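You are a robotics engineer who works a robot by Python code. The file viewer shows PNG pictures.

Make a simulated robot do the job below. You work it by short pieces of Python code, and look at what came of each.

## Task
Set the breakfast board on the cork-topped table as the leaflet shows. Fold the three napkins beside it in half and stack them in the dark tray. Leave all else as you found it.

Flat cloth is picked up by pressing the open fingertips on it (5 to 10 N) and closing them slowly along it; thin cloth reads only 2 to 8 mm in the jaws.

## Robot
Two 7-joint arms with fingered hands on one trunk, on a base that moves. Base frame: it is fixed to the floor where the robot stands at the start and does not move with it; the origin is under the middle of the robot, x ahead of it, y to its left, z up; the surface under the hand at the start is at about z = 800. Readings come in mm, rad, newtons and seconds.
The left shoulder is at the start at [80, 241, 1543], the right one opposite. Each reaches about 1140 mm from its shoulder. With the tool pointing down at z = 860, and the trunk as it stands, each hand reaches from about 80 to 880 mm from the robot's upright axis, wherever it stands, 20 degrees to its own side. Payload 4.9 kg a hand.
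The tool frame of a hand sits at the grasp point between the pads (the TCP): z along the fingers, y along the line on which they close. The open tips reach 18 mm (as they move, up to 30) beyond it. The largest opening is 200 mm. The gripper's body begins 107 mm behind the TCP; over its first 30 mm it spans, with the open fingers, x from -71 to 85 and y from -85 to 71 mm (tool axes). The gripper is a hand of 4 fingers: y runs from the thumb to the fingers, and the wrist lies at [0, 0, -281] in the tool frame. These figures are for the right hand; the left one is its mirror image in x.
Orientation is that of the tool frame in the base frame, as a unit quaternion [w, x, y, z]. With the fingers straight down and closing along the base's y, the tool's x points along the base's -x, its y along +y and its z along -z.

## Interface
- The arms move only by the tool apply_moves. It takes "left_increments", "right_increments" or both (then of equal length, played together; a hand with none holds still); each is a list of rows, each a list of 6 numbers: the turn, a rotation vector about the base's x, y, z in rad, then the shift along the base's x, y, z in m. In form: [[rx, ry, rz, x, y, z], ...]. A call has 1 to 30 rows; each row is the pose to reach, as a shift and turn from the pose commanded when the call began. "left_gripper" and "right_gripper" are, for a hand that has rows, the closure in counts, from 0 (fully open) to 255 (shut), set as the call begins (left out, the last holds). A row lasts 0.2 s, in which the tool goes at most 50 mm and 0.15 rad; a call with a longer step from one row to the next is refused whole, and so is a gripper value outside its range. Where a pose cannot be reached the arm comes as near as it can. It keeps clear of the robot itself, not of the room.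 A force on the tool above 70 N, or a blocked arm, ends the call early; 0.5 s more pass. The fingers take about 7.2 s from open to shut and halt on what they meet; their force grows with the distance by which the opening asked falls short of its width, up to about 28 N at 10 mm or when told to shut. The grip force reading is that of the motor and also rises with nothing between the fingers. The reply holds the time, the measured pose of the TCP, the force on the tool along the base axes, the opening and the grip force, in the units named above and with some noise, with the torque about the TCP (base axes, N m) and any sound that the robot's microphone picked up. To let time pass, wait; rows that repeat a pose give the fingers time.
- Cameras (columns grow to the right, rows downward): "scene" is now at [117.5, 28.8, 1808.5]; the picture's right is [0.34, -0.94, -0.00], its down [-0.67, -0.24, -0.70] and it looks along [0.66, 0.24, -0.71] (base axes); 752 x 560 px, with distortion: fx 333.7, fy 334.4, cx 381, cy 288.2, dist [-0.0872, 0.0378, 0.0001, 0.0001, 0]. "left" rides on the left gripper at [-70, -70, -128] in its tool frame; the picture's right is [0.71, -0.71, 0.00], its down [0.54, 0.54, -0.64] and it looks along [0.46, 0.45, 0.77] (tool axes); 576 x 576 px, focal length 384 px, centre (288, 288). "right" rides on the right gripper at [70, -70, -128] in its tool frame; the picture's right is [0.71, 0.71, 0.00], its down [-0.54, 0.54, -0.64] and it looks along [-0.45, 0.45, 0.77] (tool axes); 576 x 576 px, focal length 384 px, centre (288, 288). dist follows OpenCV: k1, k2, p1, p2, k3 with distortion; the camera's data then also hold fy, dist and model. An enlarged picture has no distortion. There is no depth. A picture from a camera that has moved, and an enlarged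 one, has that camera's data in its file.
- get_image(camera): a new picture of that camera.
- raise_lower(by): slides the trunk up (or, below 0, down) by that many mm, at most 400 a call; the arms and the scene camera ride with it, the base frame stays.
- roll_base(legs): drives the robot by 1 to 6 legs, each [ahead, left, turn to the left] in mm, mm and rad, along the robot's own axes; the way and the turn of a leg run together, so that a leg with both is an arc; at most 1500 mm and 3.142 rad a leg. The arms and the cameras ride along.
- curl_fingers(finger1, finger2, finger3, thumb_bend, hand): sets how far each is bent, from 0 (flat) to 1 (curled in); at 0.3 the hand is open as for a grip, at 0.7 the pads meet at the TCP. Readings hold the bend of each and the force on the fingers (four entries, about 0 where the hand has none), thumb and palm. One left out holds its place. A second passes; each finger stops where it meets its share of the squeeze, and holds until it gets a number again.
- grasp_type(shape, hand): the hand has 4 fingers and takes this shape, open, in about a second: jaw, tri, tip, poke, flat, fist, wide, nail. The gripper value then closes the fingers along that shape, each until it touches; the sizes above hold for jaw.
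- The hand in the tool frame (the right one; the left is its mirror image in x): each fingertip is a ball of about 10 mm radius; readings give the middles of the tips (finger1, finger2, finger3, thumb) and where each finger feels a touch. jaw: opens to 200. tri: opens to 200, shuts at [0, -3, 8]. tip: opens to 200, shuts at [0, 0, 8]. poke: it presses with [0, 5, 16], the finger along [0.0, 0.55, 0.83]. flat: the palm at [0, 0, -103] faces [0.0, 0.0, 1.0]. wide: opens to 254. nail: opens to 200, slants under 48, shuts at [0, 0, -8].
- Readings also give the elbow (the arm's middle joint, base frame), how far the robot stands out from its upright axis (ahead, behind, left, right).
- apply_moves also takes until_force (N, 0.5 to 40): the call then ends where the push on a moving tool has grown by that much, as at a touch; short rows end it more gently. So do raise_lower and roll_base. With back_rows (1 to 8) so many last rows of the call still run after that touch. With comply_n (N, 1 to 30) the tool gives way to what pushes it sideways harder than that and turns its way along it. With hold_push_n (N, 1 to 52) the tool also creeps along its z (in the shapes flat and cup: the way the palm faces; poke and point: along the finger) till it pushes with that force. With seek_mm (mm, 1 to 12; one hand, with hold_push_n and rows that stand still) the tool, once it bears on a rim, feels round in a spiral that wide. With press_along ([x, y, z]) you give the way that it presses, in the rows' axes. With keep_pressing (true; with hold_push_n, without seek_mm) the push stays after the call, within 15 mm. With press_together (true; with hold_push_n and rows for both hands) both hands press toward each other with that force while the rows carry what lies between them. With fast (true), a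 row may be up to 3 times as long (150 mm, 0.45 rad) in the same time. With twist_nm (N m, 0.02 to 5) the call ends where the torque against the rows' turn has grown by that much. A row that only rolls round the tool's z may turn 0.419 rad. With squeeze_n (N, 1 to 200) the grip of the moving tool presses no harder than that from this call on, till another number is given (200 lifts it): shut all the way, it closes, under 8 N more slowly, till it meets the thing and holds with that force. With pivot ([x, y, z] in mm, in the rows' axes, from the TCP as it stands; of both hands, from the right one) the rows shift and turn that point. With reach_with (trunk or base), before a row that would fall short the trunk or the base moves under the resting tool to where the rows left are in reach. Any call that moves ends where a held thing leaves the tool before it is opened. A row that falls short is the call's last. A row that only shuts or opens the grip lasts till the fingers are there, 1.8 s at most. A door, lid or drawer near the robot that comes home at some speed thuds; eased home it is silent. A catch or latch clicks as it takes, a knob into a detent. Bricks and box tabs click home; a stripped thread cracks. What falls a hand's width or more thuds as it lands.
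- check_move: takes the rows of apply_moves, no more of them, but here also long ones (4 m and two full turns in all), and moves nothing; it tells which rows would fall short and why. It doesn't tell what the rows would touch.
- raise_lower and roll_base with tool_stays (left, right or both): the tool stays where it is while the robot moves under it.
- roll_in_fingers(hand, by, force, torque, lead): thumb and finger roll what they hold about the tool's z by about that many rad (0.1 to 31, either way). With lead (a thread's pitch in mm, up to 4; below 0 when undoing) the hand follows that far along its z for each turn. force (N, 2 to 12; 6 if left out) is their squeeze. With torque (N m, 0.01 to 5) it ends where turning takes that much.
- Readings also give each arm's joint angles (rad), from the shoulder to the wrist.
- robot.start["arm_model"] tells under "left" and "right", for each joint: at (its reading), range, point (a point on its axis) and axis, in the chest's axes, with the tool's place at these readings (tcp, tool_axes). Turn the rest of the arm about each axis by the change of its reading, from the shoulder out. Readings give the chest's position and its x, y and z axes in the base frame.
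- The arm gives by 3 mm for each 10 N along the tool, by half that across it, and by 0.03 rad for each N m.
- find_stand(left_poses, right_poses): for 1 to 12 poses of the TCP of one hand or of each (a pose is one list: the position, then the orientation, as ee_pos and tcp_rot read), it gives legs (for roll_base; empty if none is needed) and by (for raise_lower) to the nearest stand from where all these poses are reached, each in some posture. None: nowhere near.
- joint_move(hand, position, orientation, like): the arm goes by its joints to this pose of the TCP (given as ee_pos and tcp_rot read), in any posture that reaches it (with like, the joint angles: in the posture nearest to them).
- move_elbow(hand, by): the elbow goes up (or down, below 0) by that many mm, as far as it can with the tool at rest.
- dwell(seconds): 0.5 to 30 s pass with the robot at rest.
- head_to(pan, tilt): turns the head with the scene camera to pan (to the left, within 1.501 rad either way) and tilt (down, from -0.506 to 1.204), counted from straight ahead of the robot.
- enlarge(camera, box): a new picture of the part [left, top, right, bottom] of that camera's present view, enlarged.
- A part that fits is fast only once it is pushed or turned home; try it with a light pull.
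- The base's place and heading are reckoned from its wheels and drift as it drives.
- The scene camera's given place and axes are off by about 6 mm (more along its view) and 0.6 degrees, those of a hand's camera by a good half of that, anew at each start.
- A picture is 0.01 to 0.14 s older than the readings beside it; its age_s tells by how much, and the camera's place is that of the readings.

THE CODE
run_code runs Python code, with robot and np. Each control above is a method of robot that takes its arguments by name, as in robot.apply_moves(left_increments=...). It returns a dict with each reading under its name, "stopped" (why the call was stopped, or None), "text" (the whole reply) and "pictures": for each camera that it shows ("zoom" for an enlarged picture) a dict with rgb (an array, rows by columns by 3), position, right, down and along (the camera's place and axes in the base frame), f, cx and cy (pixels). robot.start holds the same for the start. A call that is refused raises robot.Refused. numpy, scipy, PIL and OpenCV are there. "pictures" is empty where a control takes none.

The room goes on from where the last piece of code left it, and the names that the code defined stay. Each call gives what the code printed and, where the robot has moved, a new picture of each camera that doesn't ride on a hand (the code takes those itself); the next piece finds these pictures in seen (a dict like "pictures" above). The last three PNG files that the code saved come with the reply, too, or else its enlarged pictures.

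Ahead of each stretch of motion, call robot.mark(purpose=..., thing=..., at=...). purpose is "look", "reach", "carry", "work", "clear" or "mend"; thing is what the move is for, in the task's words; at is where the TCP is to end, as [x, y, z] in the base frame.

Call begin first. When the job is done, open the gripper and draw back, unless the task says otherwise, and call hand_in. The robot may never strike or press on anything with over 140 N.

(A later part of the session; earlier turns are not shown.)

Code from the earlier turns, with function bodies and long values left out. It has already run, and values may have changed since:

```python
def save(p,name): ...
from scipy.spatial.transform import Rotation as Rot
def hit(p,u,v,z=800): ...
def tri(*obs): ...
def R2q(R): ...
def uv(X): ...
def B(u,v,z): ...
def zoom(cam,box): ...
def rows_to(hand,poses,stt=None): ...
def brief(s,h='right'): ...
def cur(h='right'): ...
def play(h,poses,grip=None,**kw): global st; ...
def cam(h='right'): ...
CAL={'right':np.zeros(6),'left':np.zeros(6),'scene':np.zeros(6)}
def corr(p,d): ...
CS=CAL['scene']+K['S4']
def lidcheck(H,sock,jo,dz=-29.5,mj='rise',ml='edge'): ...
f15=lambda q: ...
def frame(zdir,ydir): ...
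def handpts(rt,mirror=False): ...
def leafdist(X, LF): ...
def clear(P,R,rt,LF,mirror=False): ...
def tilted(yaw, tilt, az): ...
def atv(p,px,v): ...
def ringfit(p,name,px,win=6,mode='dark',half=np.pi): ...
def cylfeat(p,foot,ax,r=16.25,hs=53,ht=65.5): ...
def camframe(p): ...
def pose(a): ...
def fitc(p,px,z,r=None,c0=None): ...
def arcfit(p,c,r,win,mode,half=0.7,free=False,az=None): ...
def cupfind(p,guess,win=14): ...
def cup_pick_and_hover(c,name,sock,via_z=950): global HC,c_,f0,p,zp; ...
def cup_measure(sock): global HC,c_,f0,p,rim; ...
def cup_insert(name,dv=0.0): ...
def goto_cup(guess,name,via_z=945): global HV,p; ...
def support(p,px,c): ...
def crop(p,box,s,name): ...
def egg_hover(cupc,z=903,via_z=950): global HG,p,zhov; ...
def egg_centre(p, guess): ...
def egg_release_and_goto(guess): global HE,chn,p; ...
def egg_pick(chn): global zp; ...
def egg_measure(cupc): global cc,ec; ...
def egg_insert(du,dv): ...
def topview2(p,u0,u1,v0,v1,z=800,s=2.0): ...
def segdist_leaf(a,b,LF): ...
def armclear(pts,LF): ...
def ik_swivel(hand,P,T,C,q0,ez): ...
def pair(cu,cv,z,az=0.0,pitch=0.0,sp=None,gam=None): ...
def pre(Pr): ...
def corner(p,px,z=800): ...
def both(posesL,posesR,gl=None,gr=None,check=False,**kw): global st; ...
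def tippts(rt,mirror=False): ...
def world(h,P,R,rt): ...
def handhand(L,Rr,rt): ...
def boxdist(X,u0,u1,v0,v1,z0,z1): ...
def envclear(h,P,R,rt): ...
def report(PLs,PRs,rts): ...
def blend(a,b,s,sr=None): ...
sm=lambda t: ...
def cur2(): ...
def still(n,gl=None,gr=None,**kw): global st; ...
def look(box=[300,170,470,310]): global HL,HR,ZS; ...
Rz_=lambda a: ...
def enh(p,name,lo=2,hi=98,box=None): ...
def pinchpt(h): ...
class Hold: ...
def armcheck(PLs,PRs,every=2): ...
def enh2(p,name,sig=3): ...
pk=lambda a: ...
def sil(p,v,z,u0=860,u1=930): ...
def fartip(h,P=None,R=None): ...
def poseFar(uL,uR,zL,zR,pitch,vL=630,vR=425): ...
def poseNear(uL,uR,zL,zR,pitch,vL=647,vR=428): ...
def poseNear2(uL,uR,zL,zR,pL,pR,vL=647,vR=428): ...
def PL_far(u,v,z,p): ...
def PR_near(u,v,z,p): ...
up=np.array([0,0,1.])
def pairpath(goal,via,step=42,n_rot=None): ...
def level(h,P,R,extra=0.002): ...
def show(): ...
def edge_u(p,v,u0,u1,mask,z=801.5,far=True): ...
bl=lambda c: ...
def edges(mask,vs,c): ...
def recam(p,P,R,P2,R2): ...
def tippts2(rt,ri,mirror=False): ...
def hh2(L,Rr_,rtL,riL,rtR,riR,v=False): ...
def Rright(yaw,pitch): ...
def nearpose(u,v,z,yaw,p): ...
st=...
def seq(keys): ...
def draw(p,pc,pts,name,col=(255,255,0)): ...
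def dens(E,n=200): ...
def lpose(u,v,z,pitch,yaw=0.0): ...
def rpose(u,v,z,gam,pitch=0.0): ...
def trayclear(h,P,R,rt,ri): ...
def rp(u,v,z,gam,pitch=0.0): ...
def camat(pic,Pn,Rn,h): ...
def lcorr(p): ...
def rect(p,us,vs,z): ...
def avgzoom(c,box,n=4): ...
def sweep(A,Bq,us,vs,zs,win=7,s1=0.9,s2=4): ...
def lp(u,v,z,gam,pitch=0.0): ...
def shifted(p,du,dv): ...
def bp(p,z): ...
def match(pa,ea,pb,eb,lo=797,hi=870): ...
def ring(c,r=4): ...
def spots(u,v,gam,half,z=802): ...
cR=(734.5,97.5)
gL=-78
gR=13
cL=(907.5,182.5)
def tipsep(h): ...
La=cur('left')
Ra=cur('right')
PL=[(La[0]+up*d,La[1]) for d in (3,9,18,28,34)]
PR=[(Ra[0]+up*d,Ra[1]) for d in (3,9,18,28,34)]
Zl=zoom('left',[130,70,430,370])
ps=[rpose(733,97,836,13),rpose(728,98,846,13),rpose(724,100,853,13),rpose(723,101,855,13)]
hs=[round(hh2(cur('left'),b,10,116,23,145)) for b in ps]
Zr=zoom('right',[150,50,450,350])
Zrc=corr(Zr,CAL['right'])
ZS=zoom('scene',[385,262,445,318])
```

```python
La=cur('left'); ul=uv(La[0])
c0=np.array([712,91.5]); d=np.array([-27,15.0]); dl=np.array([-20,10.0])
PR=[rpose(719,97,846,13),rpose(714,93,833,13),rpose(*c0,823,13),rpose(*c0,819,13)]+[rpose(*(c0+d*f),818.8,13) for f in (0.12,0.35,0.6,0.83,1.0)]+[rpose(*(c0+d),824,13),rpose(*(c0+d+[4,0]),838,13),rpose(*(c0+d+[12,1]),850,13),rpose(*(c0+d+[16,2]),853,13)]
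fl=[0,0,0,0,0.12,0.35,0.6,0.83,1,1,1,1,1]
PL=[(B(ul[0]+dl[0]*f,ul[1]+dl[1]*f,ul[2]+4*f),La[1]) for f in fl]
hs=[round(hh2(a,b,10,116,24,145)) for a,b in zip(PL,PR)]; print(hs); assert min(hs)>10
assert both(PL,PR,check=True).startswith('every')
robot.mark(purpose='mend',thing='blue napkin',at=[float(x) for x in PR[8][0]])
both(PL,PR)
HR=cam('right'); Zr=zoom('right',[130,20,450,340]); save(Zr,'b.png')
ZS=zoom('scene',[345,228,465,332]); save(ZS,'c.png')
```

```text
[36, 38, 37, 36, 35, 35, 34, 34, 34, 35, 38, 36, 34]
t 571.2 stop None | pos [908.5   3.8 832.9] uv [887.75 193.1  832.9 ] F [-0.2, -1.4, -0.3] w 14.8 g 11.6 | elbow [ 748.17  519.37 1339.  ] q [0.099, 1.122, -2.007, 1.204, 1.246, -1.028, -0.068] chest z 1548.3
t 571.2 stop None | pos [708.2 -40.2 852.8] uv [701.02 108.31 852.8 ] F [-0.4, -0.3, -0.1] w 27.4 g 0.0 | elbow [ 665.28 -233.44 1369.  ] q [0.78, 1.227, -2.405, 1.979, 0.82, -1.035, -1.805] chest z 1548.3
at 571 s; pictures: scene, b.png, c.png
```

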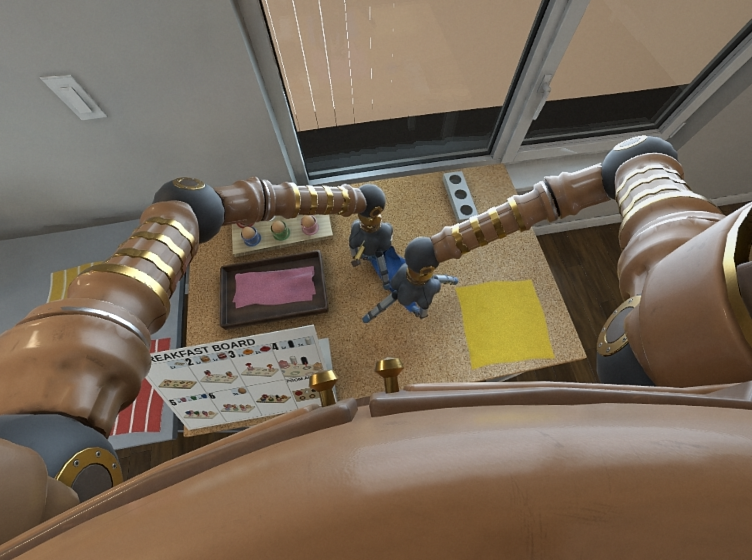

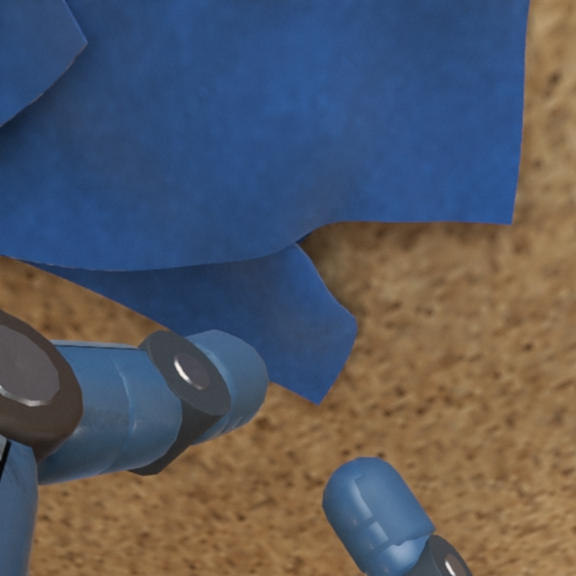

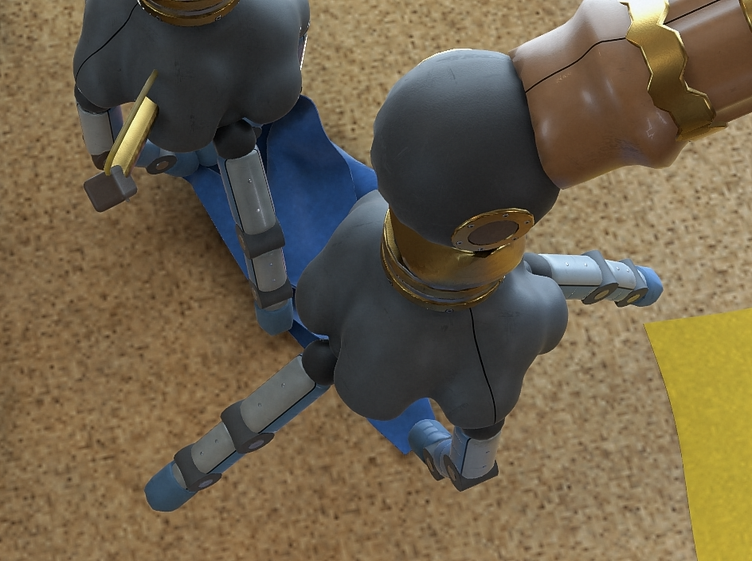

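```python
Zrc=corr(Zr,CAL['right'])
print('strip',[uv(hit(Zrc,*b,803)).round().tolist() for b in [(319,403),(357,320),(330,290),(297,243),(268,382),(185,335),(100,295),(20,261)]])
print('top',[[uv(hit(Zrc,*b,z)).round().tolist() for z in (808,820)] for b in [(513,223),(330,223),(297,243),(250,257),(180,267),(100,270),(20,261)]])
```

```text
strip [[684.0, 110.0, 803.0], [702.0, 88.0, 803.0], [713.0, 90.0, 803.0], [728.0, 91.0, 803.0], [698.0, 119.0, 803.0], [723.0, 130.0, 803.0], [744.0, 142.0, 803.0], [761.0, 153.0, 803.0]]
top [[[707.0, 44.0, 808.0], [712.0, 45.0, 820.0]], [[730.0, 81.0, 808.0], [734.0, 79.0, 820.0]], [[730.0, 90.0, 808.0], [734.0, 88.0, 820.0]], [[733.0, 102.0, 808.0], [737.0, 99.0, 820.0]], [[740.0, 118.0, 808.0], [743.0, 114.0, 820.0]], [[750.0, 135.0, 808.0], [752.0, 130.0, 820.0]], [[762.0, 151.0, 808.0], [764.0, 144.0, 820.0]]]
at 571 s; pictures: none, as the robot has not moved
```

```python
cR=(715.5,115.3); gR=17
draw(Zr,Zrc,spots(*cR,gR,23.7),'a.png')
ps=[rpose(704,110,846,14),rpose(710,113,834,16),rpose(713.5,114.8,824,gR),rpose(*cR,819.5,gR),rpose(*cR,817.3,gR)]
hs=[round(hh2(cur('left'),b,10,116,24,145)) for b in ps]; print(hs); assert min(hs)>10
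robot.mark(purpose='mend',thing='blue napkin',at=[float(x) for x in ps[-1][0]])
play('right',ps)
print(st['right_finger forces'])
HR=cam('right'); Zr=zoom('right',[170,130,410,370]); save(Zr,'b.png')
```

```text
[29, 19, 13, 11, 10]
Traceback (most recent call last):
  File "code293", line 4, in <module>
    hs=[round(hh2(cur('left'),b,10,116,24,145)) for b in ps]; print(hs); assert min(hs)>10
                                                                                ^^^^^^^^^^
AssertionError
at 571 s; pictures: a.png
```

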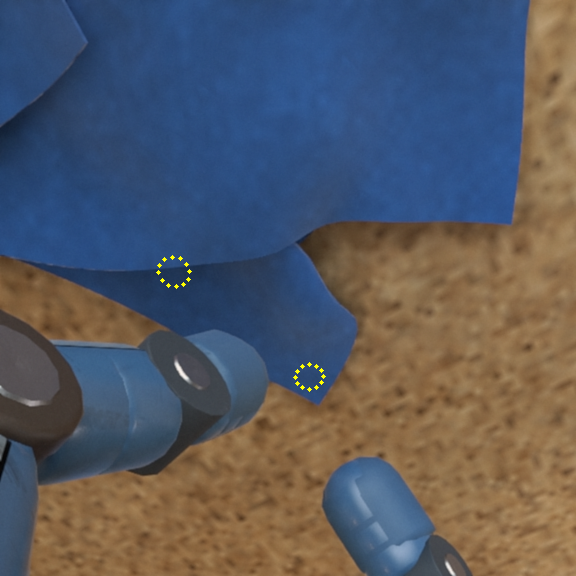

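```python
La=cur('left'); Rn=Rot.from_rotvec([0,0,np.radians(-6)]).as_matrix()@La[1]
PL=[blend(La,(La[0],Rn),min(1,(i+1)/3)) for i in range(len(ps))]
hs=[round(hh2(a,b,10,116,24,145)) for a,b in zip(PL,ps)]; print(hs); assert min(hs)>10
robot.mark(purpose='mend',thing='blue napkin',at=[float(x) for x in ps[-1][0]])
both(PL,ps)
print(st['right_finger forces'])
HR=cam('right'); Zr=zoom('right',[170,130,410,370]); save(Zr,'b.png')
```

```text
[31, 24, 22, 21, 20]
t 572.7 stop None | pos [908.1   4.  833.1] uv [887.32 193.21 833.1 ] F [-1.3, -1.6, 0.3] w 14.8 g 11.8 | elbow [ 748.38  518.4  1340.  ] q [0.096, 1.126, -2.012, 1.204, 1.25, -1.025, -0.169] chest z 1548.4
t 572.7 stop None | pos [723.4 -36.1 819.6] uv [715.03 115.49 819.6 ] F [-0.5, 0.8, 7.9] w 28.1 g 0.0 | elbow [ 675.57 -209.78 1355.  ] q [0.719, 1.192, -2.414, 1.869, 0.836, -0.986, -1.878] chest z 1548.4
[0.0, 0.0, 0.1, 0.0, 0.0, 0.0]
at 573 s; pictures: scene, b.png
```

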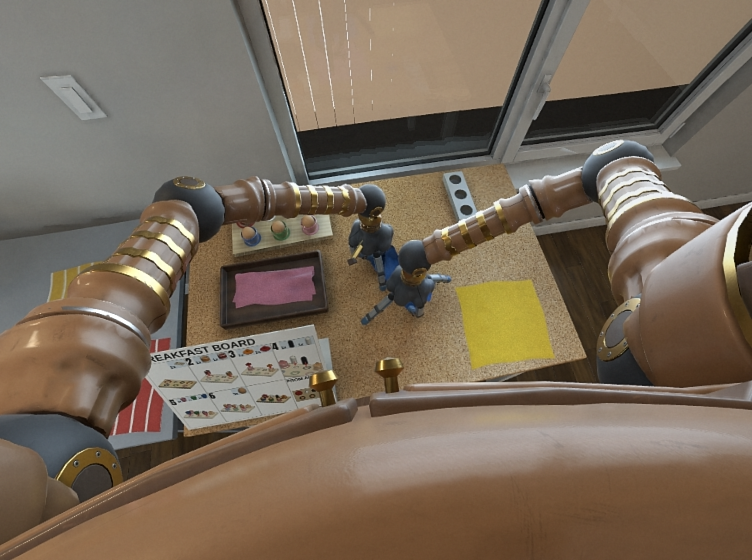

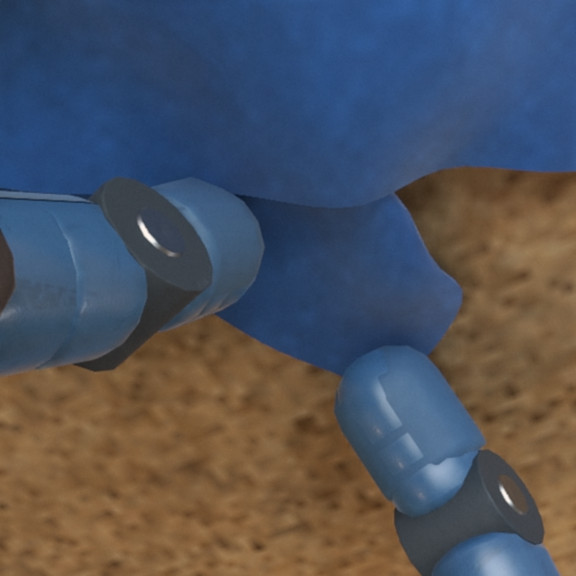

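```python
st=robot.apply_moves(right_increments=[[0,0,0,0,0,-d/1000] for d in (0,0.2,0.4,0.6,0.8,1,1,1)],right_gripper=255,squeeze_n=12); brief(st,'right')
print(tipsep('right'),st['right_fingertips'])
HR=cam('right'); Zr=zoom('right',[170,130,410,370]); save(Zr,'a.png')
Ra=cur('right')
play('right',[(Ra[0]+up*d,Ra[1]) for d in (3,8,14,20)])
print(tipsep('right'),st['right_fingertips'])
HR=cam('right'); Zr=zoom('right',[170,130,410,370]); save(Zr,'b.png')
```

```text
t 575.8 stop None | pos [724.  -36.  818.2] uv [715.6  115.72 818.2 ] F [1.3, 1.5, 5.7] w 9.2 g 12.0 | elbow [ 674.8  -210.97 1354.  ] q [0.723, 1.19, -2.416, 1.868, 0.827, -0.983, -1.876] chest z 1548.3
19.3 [[115.3, -0.6, 5.7], [-0.1, 3.2, 5.2], [-117.4, -0.5, 5.9], [-0.8, -16.1, 5.9]]
t 576.6 stop stopped in row 3 (left hand): the held thing left the tool; the commanded pose is now the measured one | pos [723.8 -36.3 827.4] uv [715.47 115.38 827.4 ] F [1.8, 0.4, 0.2] w 8.9 g 12.2 | elbow [ 676.2  -212.71 1360.  ] q [0.724, 1.204, -2.41, 1.89, 0.836, -0.993, -1.873] chest z 1548.3
19.3 [[115.3, -0.6, 5.7], [-0.1, 3.2, 5.2], [-114.7, -0.5, 5.9], [-0.8, -16.1, 5.9]]
at 577 s; pictures: scene, a.png, b.png
```

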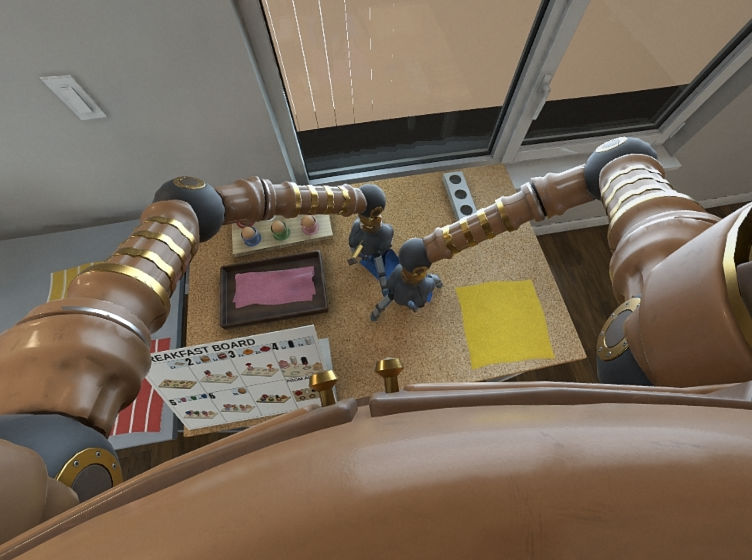

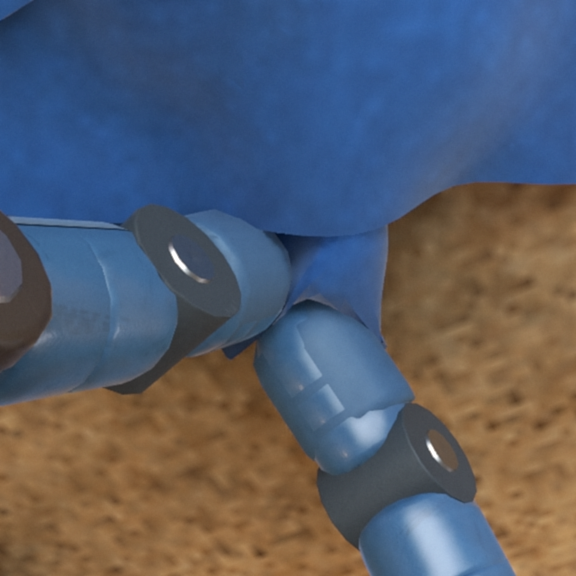

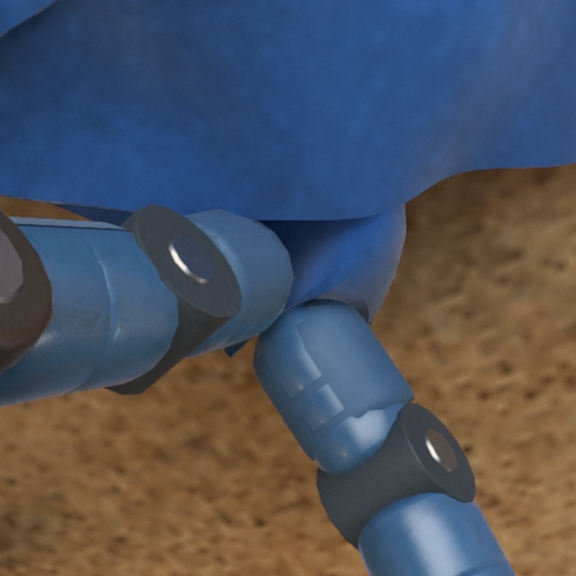

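```python
print(tipsep('left'),st['left_fingertips'],st['left_grasp_force'])
La=cur('left'); ul=uv(La[0])
ps=[(B(ul[0]+d[0],ul[1]+d[1],ul[2]+d[2]),La[1]) for d in [(0,1,5),(2,5,16),(4,10,28),(5,12,33)]]
hs=[round(hh2(a,cur('right'),24,145,10,116)) for a in ps]; print(hs); assert min(hs)>10
play('left',ps,grip=220)
HL=cam('left'); Zl=zoom('left',[90,20,430,360]); save(Zl,'a.png')
ZS=zoom('scene',[345,228,425,308]); save(ZS,'c.png')
```

```text
23.4 [[-135.0, 0.0, -5.4], [0.4, 10.1, 4.7], [135.6, 0.2, -5.6], [-0.2, -13.1, 7.5]] 0.1
[21, 25, 30, 32]
t 578.0 stop None | pos [916.1  14.2 865.9] uv [893.01 204.86 865.9 ] F [-0.1, -1.2, -0.6] w 26.3 g 0.0 | elbow [ 756.71  541.64 1357.  ] q [0.152, 1.169, -2.002, 1.297, 1.246, -1.07, -0.152] chest z 1548.3
at 578 s; pictures: scene, a.png, c.png
```

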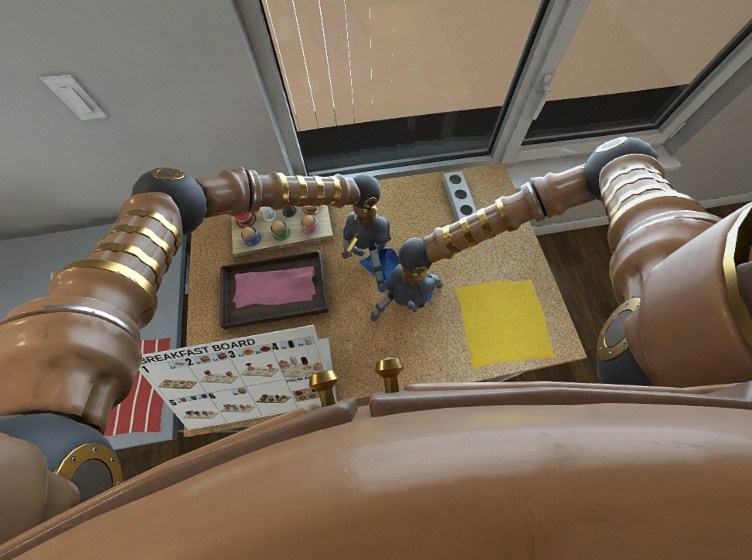

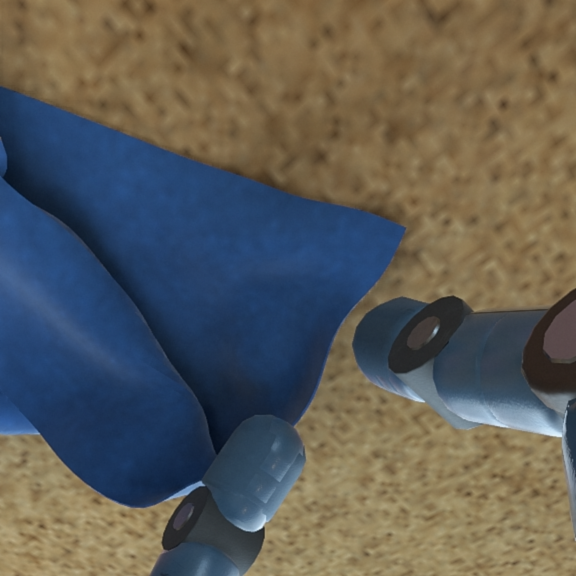

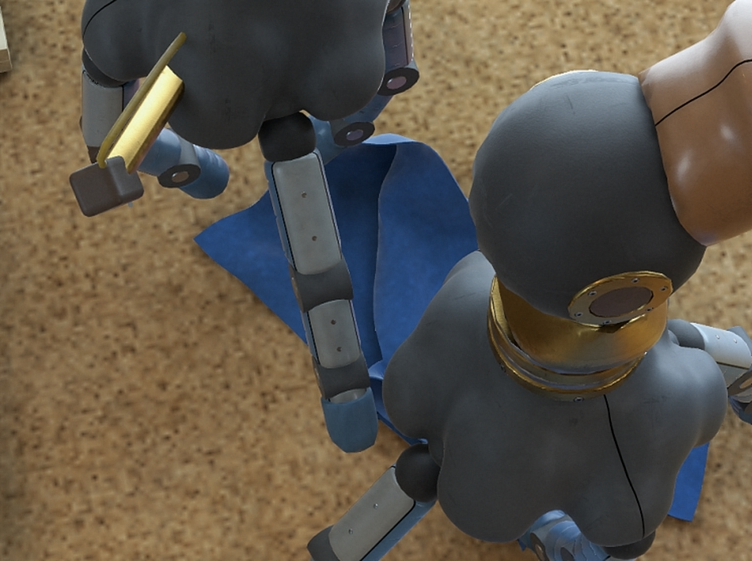

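```python
ZSc=corr(ZS,CS); Zl6=shifted(Zl,5,-2)
X,e=tri((ZSc,193,238),(Zl6,405,228)); print('C1',uv(X).round(),e, uv(hit(ZSc,193,238,802)).round(),uv(hit(Zl,405,228,802)).round())
print('held',[uv(hit(Zl6,*b,803)).round().tolist() for b in [(405,228),(350,208),(300,198),(200,162),(100,124),(0,88)]])
print('side',[[uv(hit(Zl6,*b,z)).round().tolist() for z in (803,815)] for b in [(380,272),(350,312),(332,345),(320,380),(300,420)]])
print('top',[[uv(hit(Zl6,*b,z)).round().tolist() for z in (805,820)] for b in [(100,262),(150,330),(200,405),(215,450)]])
match(ZSc,[(215,222),(240,211),(262,200)],Zl6,[(405,228),(380,272),(350,312),(332,345),(320,380),(300,420)])
```

```text
C1 [884. 239. 817.] [1.0, 1.0] [892. 239. 802.] [886. 238. 802.]
held [[890.0, 236.0, 803.0], [875.0, 227.0, 803.0], [864.0, 217.0, 803.0], [839.0, 202.0, 803.0], [816.0, 188.0, 803.0], [794.0, 175.0, 803.0]]
side [[[897.0, 222.0, 803.0], [892.0, 225.0, 815.0]], [[902.0, 206.0, 803.0], [897.0, 210.0, 815.0]], [[908.0, 194.0, 803.0], [902.0, 198.0, 815.0]], [[916.0, 182.0, 803.0], [910.0, 187.0, 815.0]], [[925.0, 165.0, 803.0], [918.0, 171.0, 815.0]]]
top [[[840.0, 158.0, 805.0], [838.0, 167.0, 820.0]], [[865.0, 152.0, 805.0], [861.0, 161.0, 820.0]], [[896.0, 142.0, 805.0], [890.0, 152.0, 820.0]], [[914.0, 131.0, 805.0], [907.0, 142.0, 820.0]]]
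(215, 222) [[890.0, 228.0, 818.0], [889.0, 228.0, 819.0]]
(240, 211) [[896.0, 215.0, 812.0], [895.0, 215.0, 814.0]]
(262, 200) [[901.0, 204.0, 810.0], [900.0, 204.0, 812.0]]
at 578 s; pictures: none, as the robot has not moved
```

```python
Rc=cur('right')
for g in (-95,-88,-82,-76,-70,-46,-40,-34):
    print(g,round(hh2(lp(883,192,818,g),Rc,24,145,10,116)),round(hh2(lp(883,192,818,g),Rc,10,116,10,116)),round(hh2(lp(888,198,845,g),Rc,24,145,10,116)))
print(uv(pinchpt('right')))
```

```text
-95 35 43 33
-88 28 32 34
-82 18 23 21
-76 8 15 8
-70 -2 9 -5
-46 11 18 8
-40 21 21 20
-34 12 12 14
[721.75 117.93 821.93]
at 578 s; pictures: none, as the robot has not moved
```

```python
cL=(880.6,191.4); gL=-82.5
ps=[lp(890,201,857,-83.5),lp(884,195,842,-83),lp(881,192,828,gL),lp(*cL,820,gL),lp(*cL,817.2,gL)]
hs=[round(hh2(a,Rc,24,145,10,116)) for a in ps]; print(hs); assert min(hs)>10
robot.mark(purpose='mend',thing='blue napkin',at=[float(x) for x in ps[-1][0]])
play('left',ps); print(st['left_finger forces'])
HL=cam('left'); Zl=zoom('left',[170,130,410,370]); save(Zl,'a.png')
```

```text
[27, 20, 17, 17, 18]
t 579.2 stop None | pos [900.9   3.7 819.5] uv [880.34 191.42 819.5 ] F [-2.0, 0.0, 6.6] w 26.6 g 0.1 | elbow [ 743.34  513.23 1330.  ] q [0.084, 1.1, -2.009, 1.18, 1.237, -1.021, -0.15] chest z 1548.0
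[0.0, 0.9, 0.1, 0.0, 0.1, 0.1]
at 579 s; pictures: scene, a.png
```

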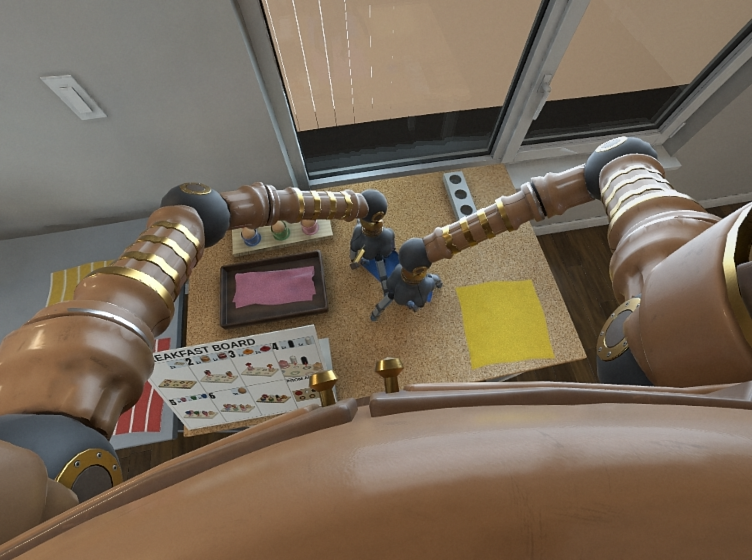

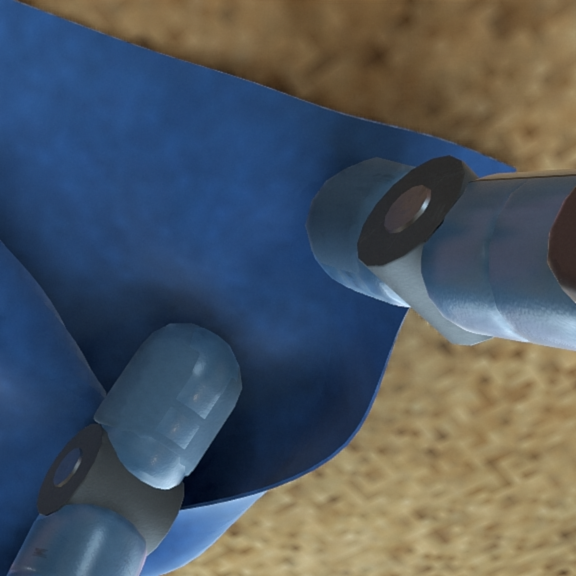

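```python
st=robot.apply_moves(left_increments=[[0,0,0,0,0,-d/1000] for d in (0.2,0.4,0.6,0.8,1,1.2,1.2,1.2)],left_gripper=255,squeeze_n=12); brief(st,'left')
print(tipsep('left'),st['left_fingertips'])
HL=cam('left'); Zl=zoom('left',[170,130,410,370]); save(Zl,'a.png')
La=cur('left'); Ra=cur('right'); toR=(Ra[0]-La[0])*[1,1,0]; toR/=np.linalg.norm(toR)
ds=(3,9,18,28,34)
PL=[(La[0]+up*d+toR*d*0.06,La[1]) for d in ds]; PR=[(Ra[0]+up*max(0,d-9),Ra[1]) for d in ds]
hs=[round(hh2(a,b,10,116,10,116)) for a,b in zip(PL,PR)]; print(hs); assert min(hs)>10
both(PL,PR)
print(tipsep('left'),tipsep('right'))
HL=cam('left'); Zl=zoom('left',[130,70,430,370]); save(Zl,'b.png')
ZS=zoom('scene',[345,228,465,332]); save(ZS,'c.png')
```

```text
t 582.4 stop None | pos [901.2   4.2 818.3] uv [880.53 191.97 818.3 ] F [-1.6, -0.4, 6.5] w 1.1 g 11.9 | elbow [ 742.36  513.02 1329.  ] q [0.084, 1.098, -2.009, 1.176, 1.237, -1.021, -0.152] chest z 1547.9
14.9 [[-115.7, -0.2, 5.3], [-0.1, 2.4, 6.2], [115.6, -0.3, 5.5], [0.1, -12.5, 6.6]]
[22, 21, 21, 20, 20]
t 583.9 stop None | pos [898.9   3.2 850.7] uv [878.48 190.51 850.7 ] F [-0.2, 0.2, 0.2] w 2.2 g 3.1 | elbow [ 752.79  526.49 1349.  ] q [0.115, 1.147, -2.009, 1.272, 1.237, -1.054, -0.106] chest z 1548.5
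t 583.9 stop None | pos [724.  -36.4 852.6] uv [715.68 115.32 852.6 ] F [-0.4, 2.0, -1.4] w 8.9 g 11.4 | elbow [ 679.82 -220.12 1376.  ] q [0.733, 1.243, -2.391, 1.946, 0.857, -1.019, -1.861] chest z 1548.5
16.3 19.3
at 584 s; pictures: scene, a.png, b.png, c.png
```

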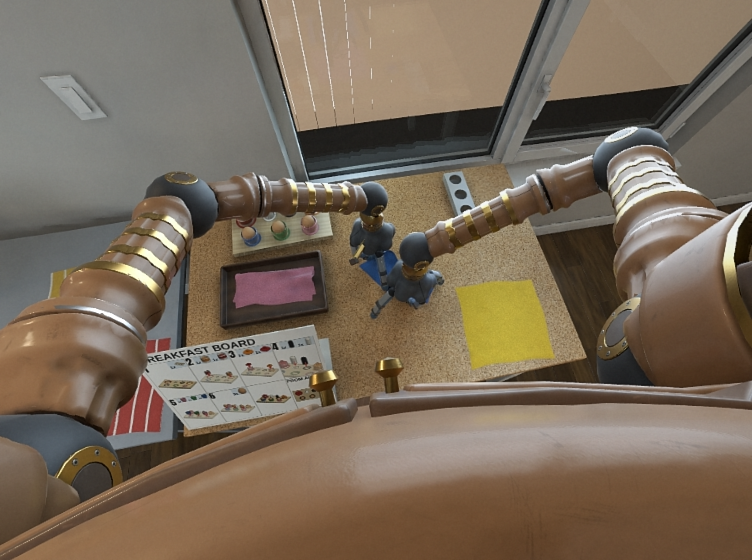

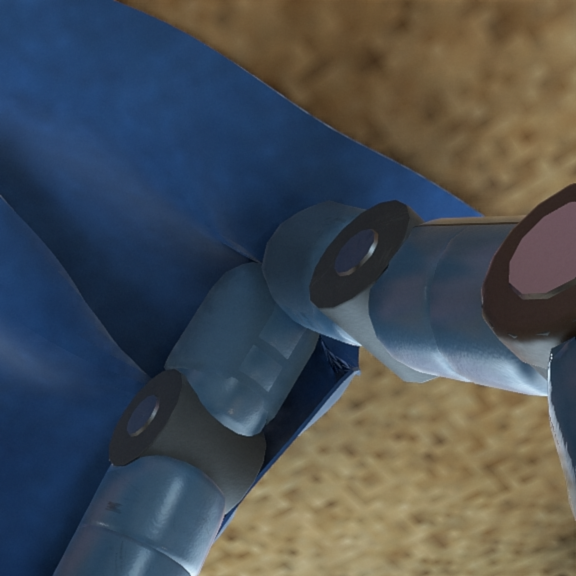

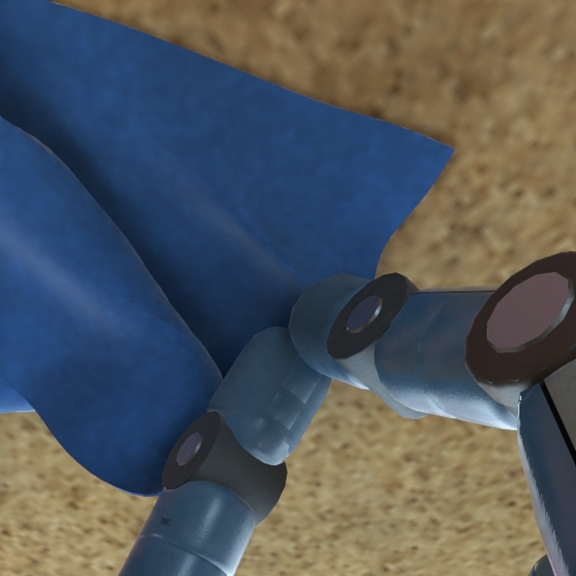

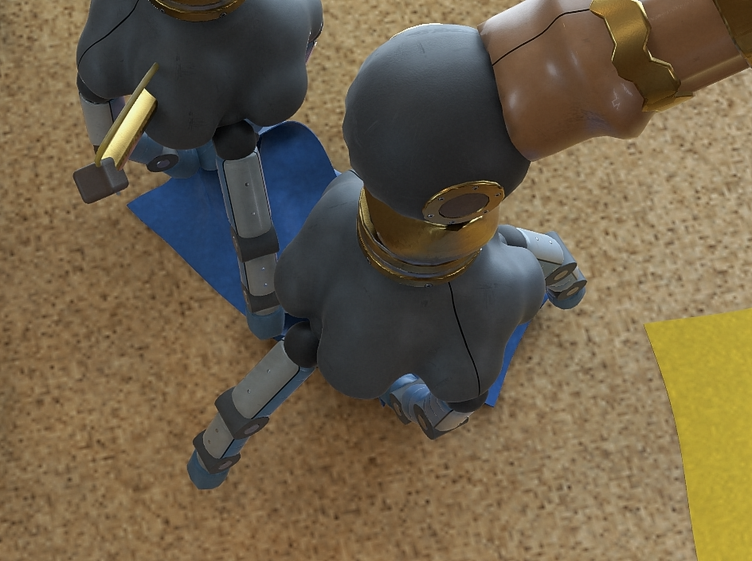

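```python
Ra=cur('right'); ur=uv(Ra[0])
for nm,Rr_ in [('as is',Ra),('yaw0',rpose(ur[0],ur[1],ur[2],0)),('up',rpose(ur[0]+4,ur[1]+2,ur[2]+25,17)),('up yaw',rpose(ur[0]+4,ur[1]-4,ur[2]+25,5))]:
    print(nm,[(g,round(hh2(lp(893,203,818,g),Rr_,25,145,10,116)),round(hh2(lp(893,203,850,g),Rr_,25,145,10,116))) for g in (-76,-70,-64)])
ps=[lp(881,194,853,-81),lp(887,201,857,-78),lp(893,207,860,-76),lp(894,208,860,-75)]
hs=[round(hh2(a,Ra,25,145,10,116)) for a in ps]; print(hs); assert min(hs)>10
play('left',ps,grip=218)
HL=cam('left'); Zl=zoom('left',[110,20,450,360]); save(Zl,'a.png')
ZS=zoom('scene',[345,228,425,308]); save(ZS,'c.png')
```

```text
as is [(-76, 31, 18), (-70, 23, 7), (-64, 19, -1)]
yaw0 [(-76, 38, 29), (-70, 28, 16), (-64, 22, 5)]
up [(-76, 40, 24), (-70, 34, 16), (-64, 31, 11)]
up yaw [(-76, 49, 36), (-70, 41, 25), (-64, 37, 17)]
[17, 17, 19, 18]
t 585.1 stop None | pos [917.5  16.9 859.9] uv [893.82 207.79 859.9 ] F [-0.7, -1.1, 0.0] w 29.6 g 0.0 | elbow [ 752.8   540.81 1350.  ] q [0.152, 1.148, -1.986, 1.272, 1.244, -1.08, -0.016] chest z 1548.5
at 585 s; pictures: scene, a.png, c.png
```

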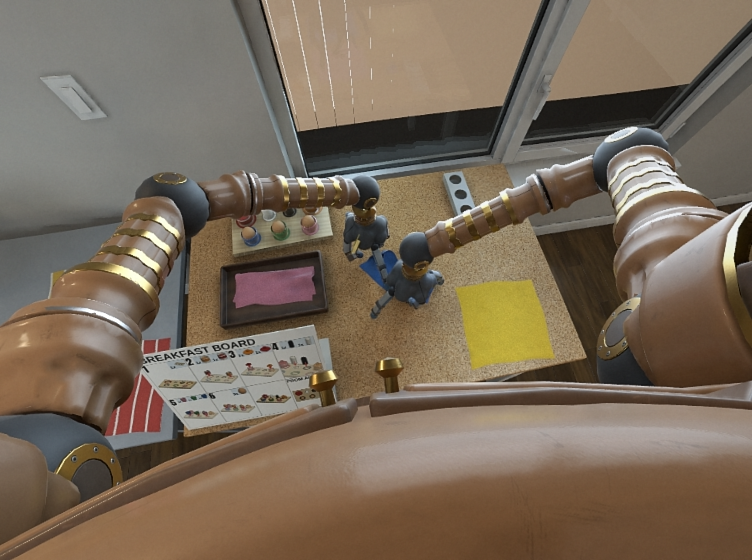

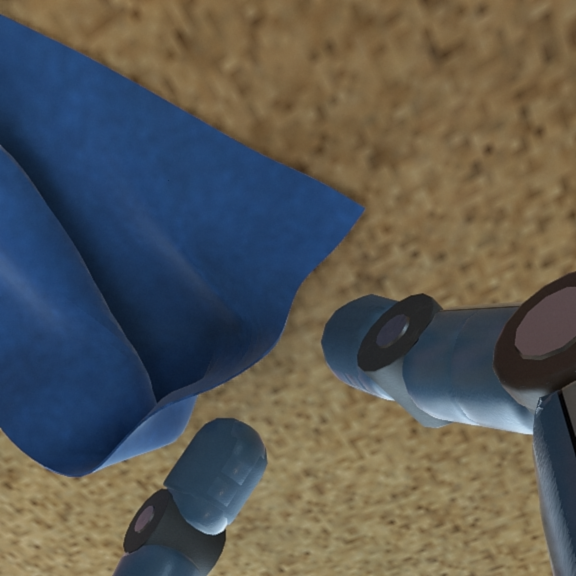

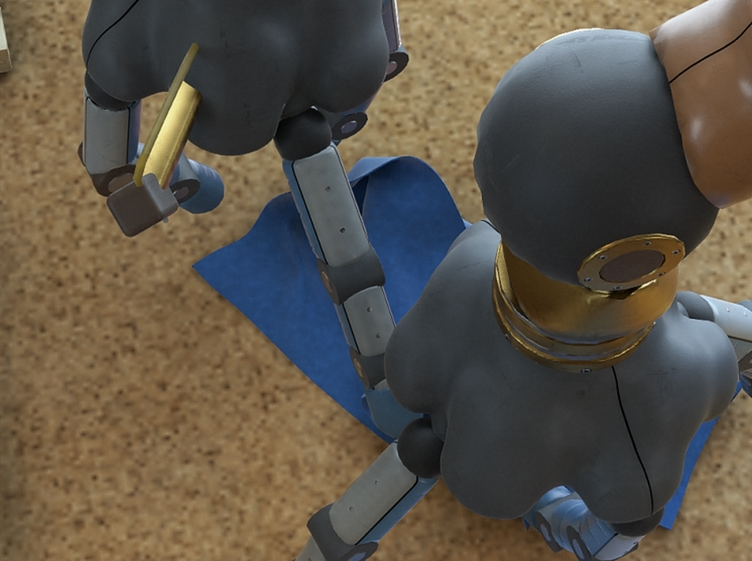

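```python
ZSc=corr(ZS,CS); Zl6=shifted(Zl,6,-1)
X,e=tri((ZSc,192,267),(Zl6,364,209)); print('C1',uv(X).round(),e, uv(hit(ZSc,192,267,802)).round(),uv(hit(Zl,364,209,802)).round())
print('held',[uv(hit(Zl6,*b,803)).round().tolist() for b in [(364,209),(300,173),(200,120),(100,62),(0,15)]])
sideL=[(364,209),(330,252),(300,285),(290,312),(280,335),(250,367),(200,385),(160,400),(130,432),(95,470)]
print('side',[[uv(hit(Zl6,*b,z)).round().tolist() for z in (803,820)] for b in sideL])
match(ZSc,[(220,249),(245,236),(258,218),(270,200),(290,192),(352,182)],Zl6,sideL)
print('ridge',[uv(hit(Zl6,*b,810)).round().tolist() for b in [(150,225),(200,280),(240,320)]])
print('top',[[uv(hit(Zl6,*b,z)).round().tolist() for z in (805,820)] for b in [(60,215),(110,310),(155,398)]])
```

```text
C1 [879. 241. 798.] [1.6, 1.6] [877. 242. 802.] [873. 240. 802.]
held [[878.0, 240.0, 803.0], [861.0, 229.0, 803.0], [837.0, 213.0, 803.0], [814.0, 199.0, 803.0], [794.0, 185.0, 803.0]]
side [[[878.0, 240.0, 803.0], [873.0, 241.0, 820.0]], [[885.0, 225.0, 803.0], [878.0, 228.0, 820.0]], [[889.0, 212.0, 803.0], [882.0, 216.0, 820.0]], [[896.0, 205.0, 803.0], [888.0, 210.0, 820.0]], [[901.0, 198.0, 803.0], [893.0, 204.0, 820.0]], [[906.0, 183.0, 803.0], [898.0, 190.0, 820.0]], [[904.0, 165.0, 803.0], [896.0, 173.0, 820.0]], [[902.0, 149.0, 803.0], [894.0, 159.0, 820.0]], [[908.0, 131.0, 803.0], [900.0, 143.0, 820.0]], [[916.0, 108.0, 803.0], [906.0, 121.0, 820.0]]]
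(220, 249) [[885.0, 227.0, 800.0]]
(245, 236) [[890.0, 215.0, 797.0]]
(258, 218) [[892.0, 207.0, 810.0]]
(270, 200) [[892.0, 201.0, 825.0]]
(290, 192) [[899.0, 191.0, 818.0], [885.0, 193.0, 843.0], [884.0, 193.0, 846.0], [882.0, 193.0, 848.0], [876.0, 194.0, 859.0], [875.0, 194.0, 861.0], [874.0, 194.0, 863.0], [873.0, 194.0, 865.0]]
(352, 182) [[889.0, 163.0, 835.0]]
ridge [[851.0, 187.0, 810.0], [871.0, 189.0, 810.0], [887.0, 193.0, 810.0]]
top [[[837.0, 165.0, 805.0], [835.0, 172.0, 820.0]], [[867.0, 158.0, 805.0], [862.0, 166.0, 820.0]], [[900.0, 149.0, 805.0], [893.0, 158.0, 820.0]]]
at 585 s; pictures: none, as the robot has not moved
```

```python
Ra=cur('right'); gL=-176
gs=np.interp(np.r_[0.4,np.arange(1.3,13.4,1.0),13.75],[0,13.75],[-75,gL])
ps=[lp(894-5*i/14,208-10*i/14,860+4*np.sin(np.pi*i/14),g) for i,g in enumerate(gs,1)]+[lp(889,197.5,845,gL),lp(889,197,830,gL),lp(889,197,821.5,gL)]
hs=[round(hh2(a,Ra,25,145,10,116)) for a in ps]; print(hs,round(hh2(ps[-1],Ra,10,116,10,116)))
print([min(round(x) for x in envclear('left',*p,25).values()) for p in ps],trayclear('left',*ps[-1],25,145))
print(robot.check_move(left_increments=[[float(x) for x in r] for r in rows_to('left',ps)])['text'][:60]); armcheck(ps,[Ra]*len(ps))
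```

```text
[23, 36, 39, 42, 50, 63, 61, 55, 50, 47, 45, 46, 48, 51, 53, 53, 55, 57] 60
[76, 91, 102, 103, 105, 94, 80, 68, 57, 48, 41, 36, 33, 31, 30, 18, 9, 8] [123.4, 53.7, 5.9, 331.9]
every row is in reach
left fingertips at the last pose, as n
left [(0, 0.0, 218, 1350), (2, 0.0, 221, 1356), (4, 0.0, 224, 1362), (6, 0.0, 226, 1367), (8, 0.0, 228, 1372), (10, 0.0, 229, 1375), (12, 0.0, 229, 1378), (14, 0.0, 229, 1380), (16, 0.0, 212, 1360), (17, 0.0, 207, 1354)] [ 0.04  1.17 -2.12  1.15  1.37 -0.93 -1.79]
right [(0, 0.0, 230, 1375), (2, 0.0, 230, 1375), (4, 0.0, 230, 1375), (6, 0.0, 230, 1375), (8, 0.0, 230, 1375), (10, 0.0, 230, 1375), (12, 0.0, 230, 1375), (14, 0.0, 230, 1375), (16, 0.0, 230, 1375), (17, 0.0, 230, 1375)] [ 0.73  1.24 -2.39  1.93  0.87 -1.01 -1.87]
at 585 s; pictures: scene
```

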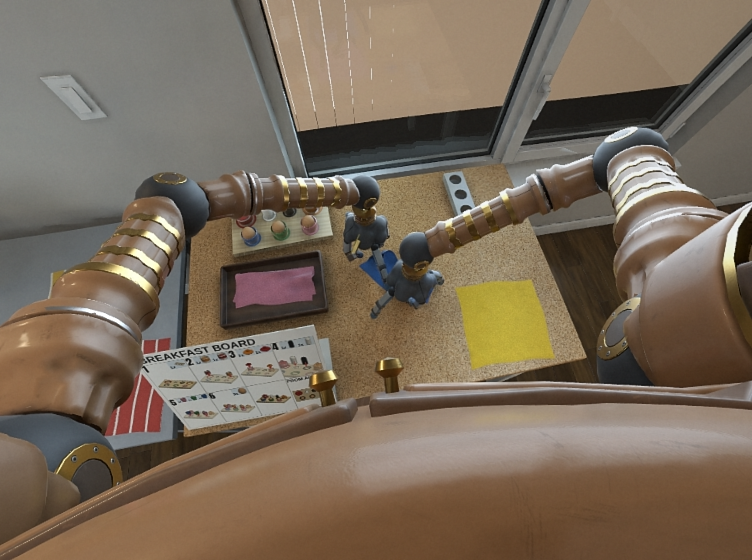

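```python
gL=-166
gs=np.interp(np.r_[0.4,np.arange(1.3,11.4,1.0),11.75],[0,11.75],[-75,gL])
ps=[lp(894-4*i/13,208-10*i/13,860+3*np.sin(np.pi*i/13),g) for i,g in enumerate(gs,1)]+[lp(889.5,197.5,845,gL),lp(889,197,830,gL),lp(889,197,822,gL)]
hs=[round(hh2(a,Ra,25,145,10,116)) for a in ps]; print(hs,trayclear('left',*ps[-1],25,145)); assert min(hs)>10
robot.mark(purpose='mend',thing='blue napkin',at=[float(x) for x in ps[-1][0]])
play('left',ps)
HL=cam('left'); Zl=zoom('left',[150,110,430,390]); save(Zl,'a.png')
ZS=zoom('scene',[345,228,425,308]); save(ZS,'c.png')
```

```text
[23, 37, 39, 43, 53, 66, 59, 53, 49, 46, 46, 47, 48, 47, 49, 50] [99.3, 78.4, 9.8, 335.8]
t 588.6 stop None | pos [910.5   7.5 821.3] uv [888.93 197.14 821.3 ] F [0.5, -1.0, 1.0] w 29.6 g 0.1 | elbow [ 756.04  501.62 1356.  ] q [0.047, 1.175, -2.114, 1.161, 1.37, -0.942, -1.609] chest z 1548.3
at 589 s; pictures: scene, a.png, c.png
```

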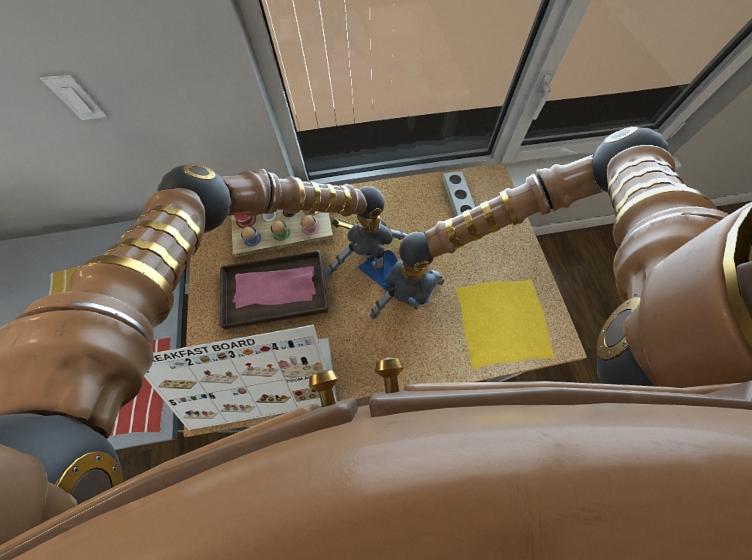

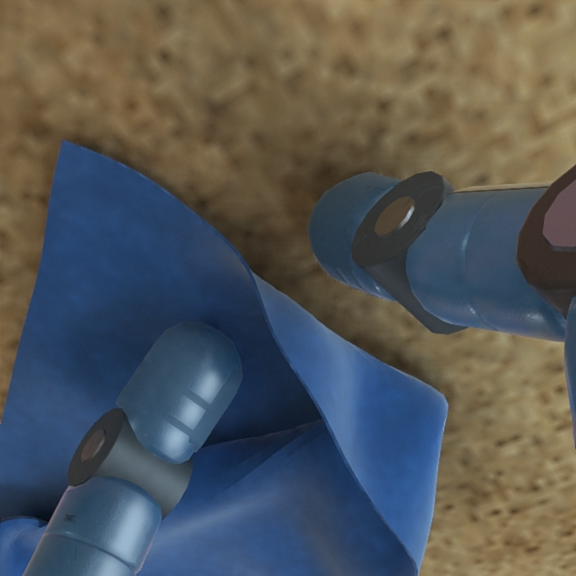

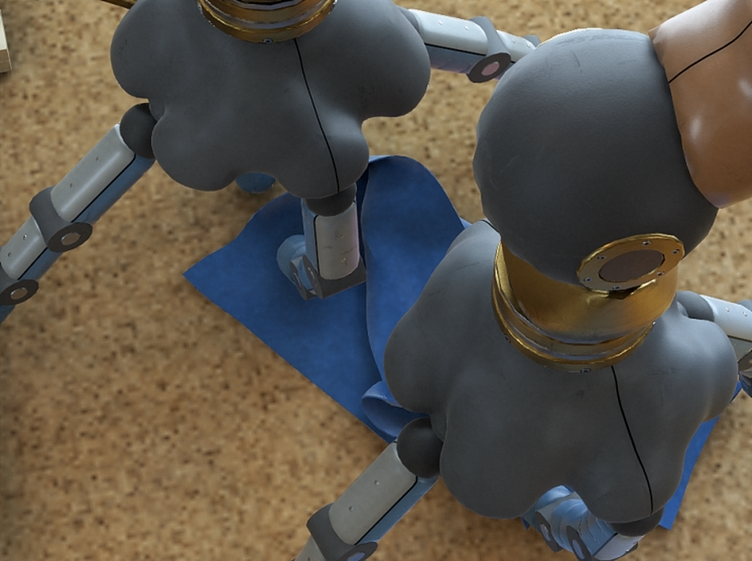

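```python
st=robot.apply_moves(left_increments=[[0,0,0,0,0,d/1000] for d in (0,0,0,0.3,0.6,1,1,1)],left_gripper=255,squeeze_n=12); brief(st,'left')
print(tipsep('left'),st['left_fingertips'])
HL=cam('left'); Zl=zoom('left',[170,130,410,370]); save(Zl,'a.png')
La=cur('left'); Ra=cur('right'); toR=(Ra[0]-La[0])*[1,1,0]; toR/=np.linalg.norm(toR)
ps=[(La[0]+up*d+toR*d*0.1,La[1]) for d in (3,9,18,26,30)]
hs=[round(hh2(a,Ra,10,116,10,116)) for a in ps]; print(hs); assert min(hs)>10
play('left',ps)
print(tipsep('left'),tipsep('right'))
HL=cam('left'); Zl=zoom('left',[130,70,430,370]); save(Zl,'b.png')
ZS=zoom('scene',[345,228,465,332]); save(ZS,'c.png')
```

```text
t 591.8 stop None | pos [911.    7.3 823. ] uv [889.46 197.05 823.  ] F [-0.1, -1.0, 0.5] w 0.0 g 11.6 | elbow [ 757.02  501.83 1357.  ] q [0.049, 1.176, -2.114, 1.166, 1.368, -0.944, -1.607] chest z 1548.3
17.0 [[-115.0, 0.6, 5.9], [0.5, 5.9, 10.9], [114.6, 0.0, 5.3], [-0.5, -11.0, 12.2]]
[56, 54, 52, 50, 50]
t 593.5 stop None | pos [907.7   7.1 852.7] uv [886.28 196.16 852.7 ] F [-0.6, -1.3, -0.4] w 0.0 g 11.7 | elbow [ 764.51  514.68 1375.  ] q [0.08, 1.22, -2.103, 1.255, 1.354, -0.979, -1.562] chest z 1548.3
17.1 19.3
at 594 s; pictures: scene, a.png, b.png, c.png
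```

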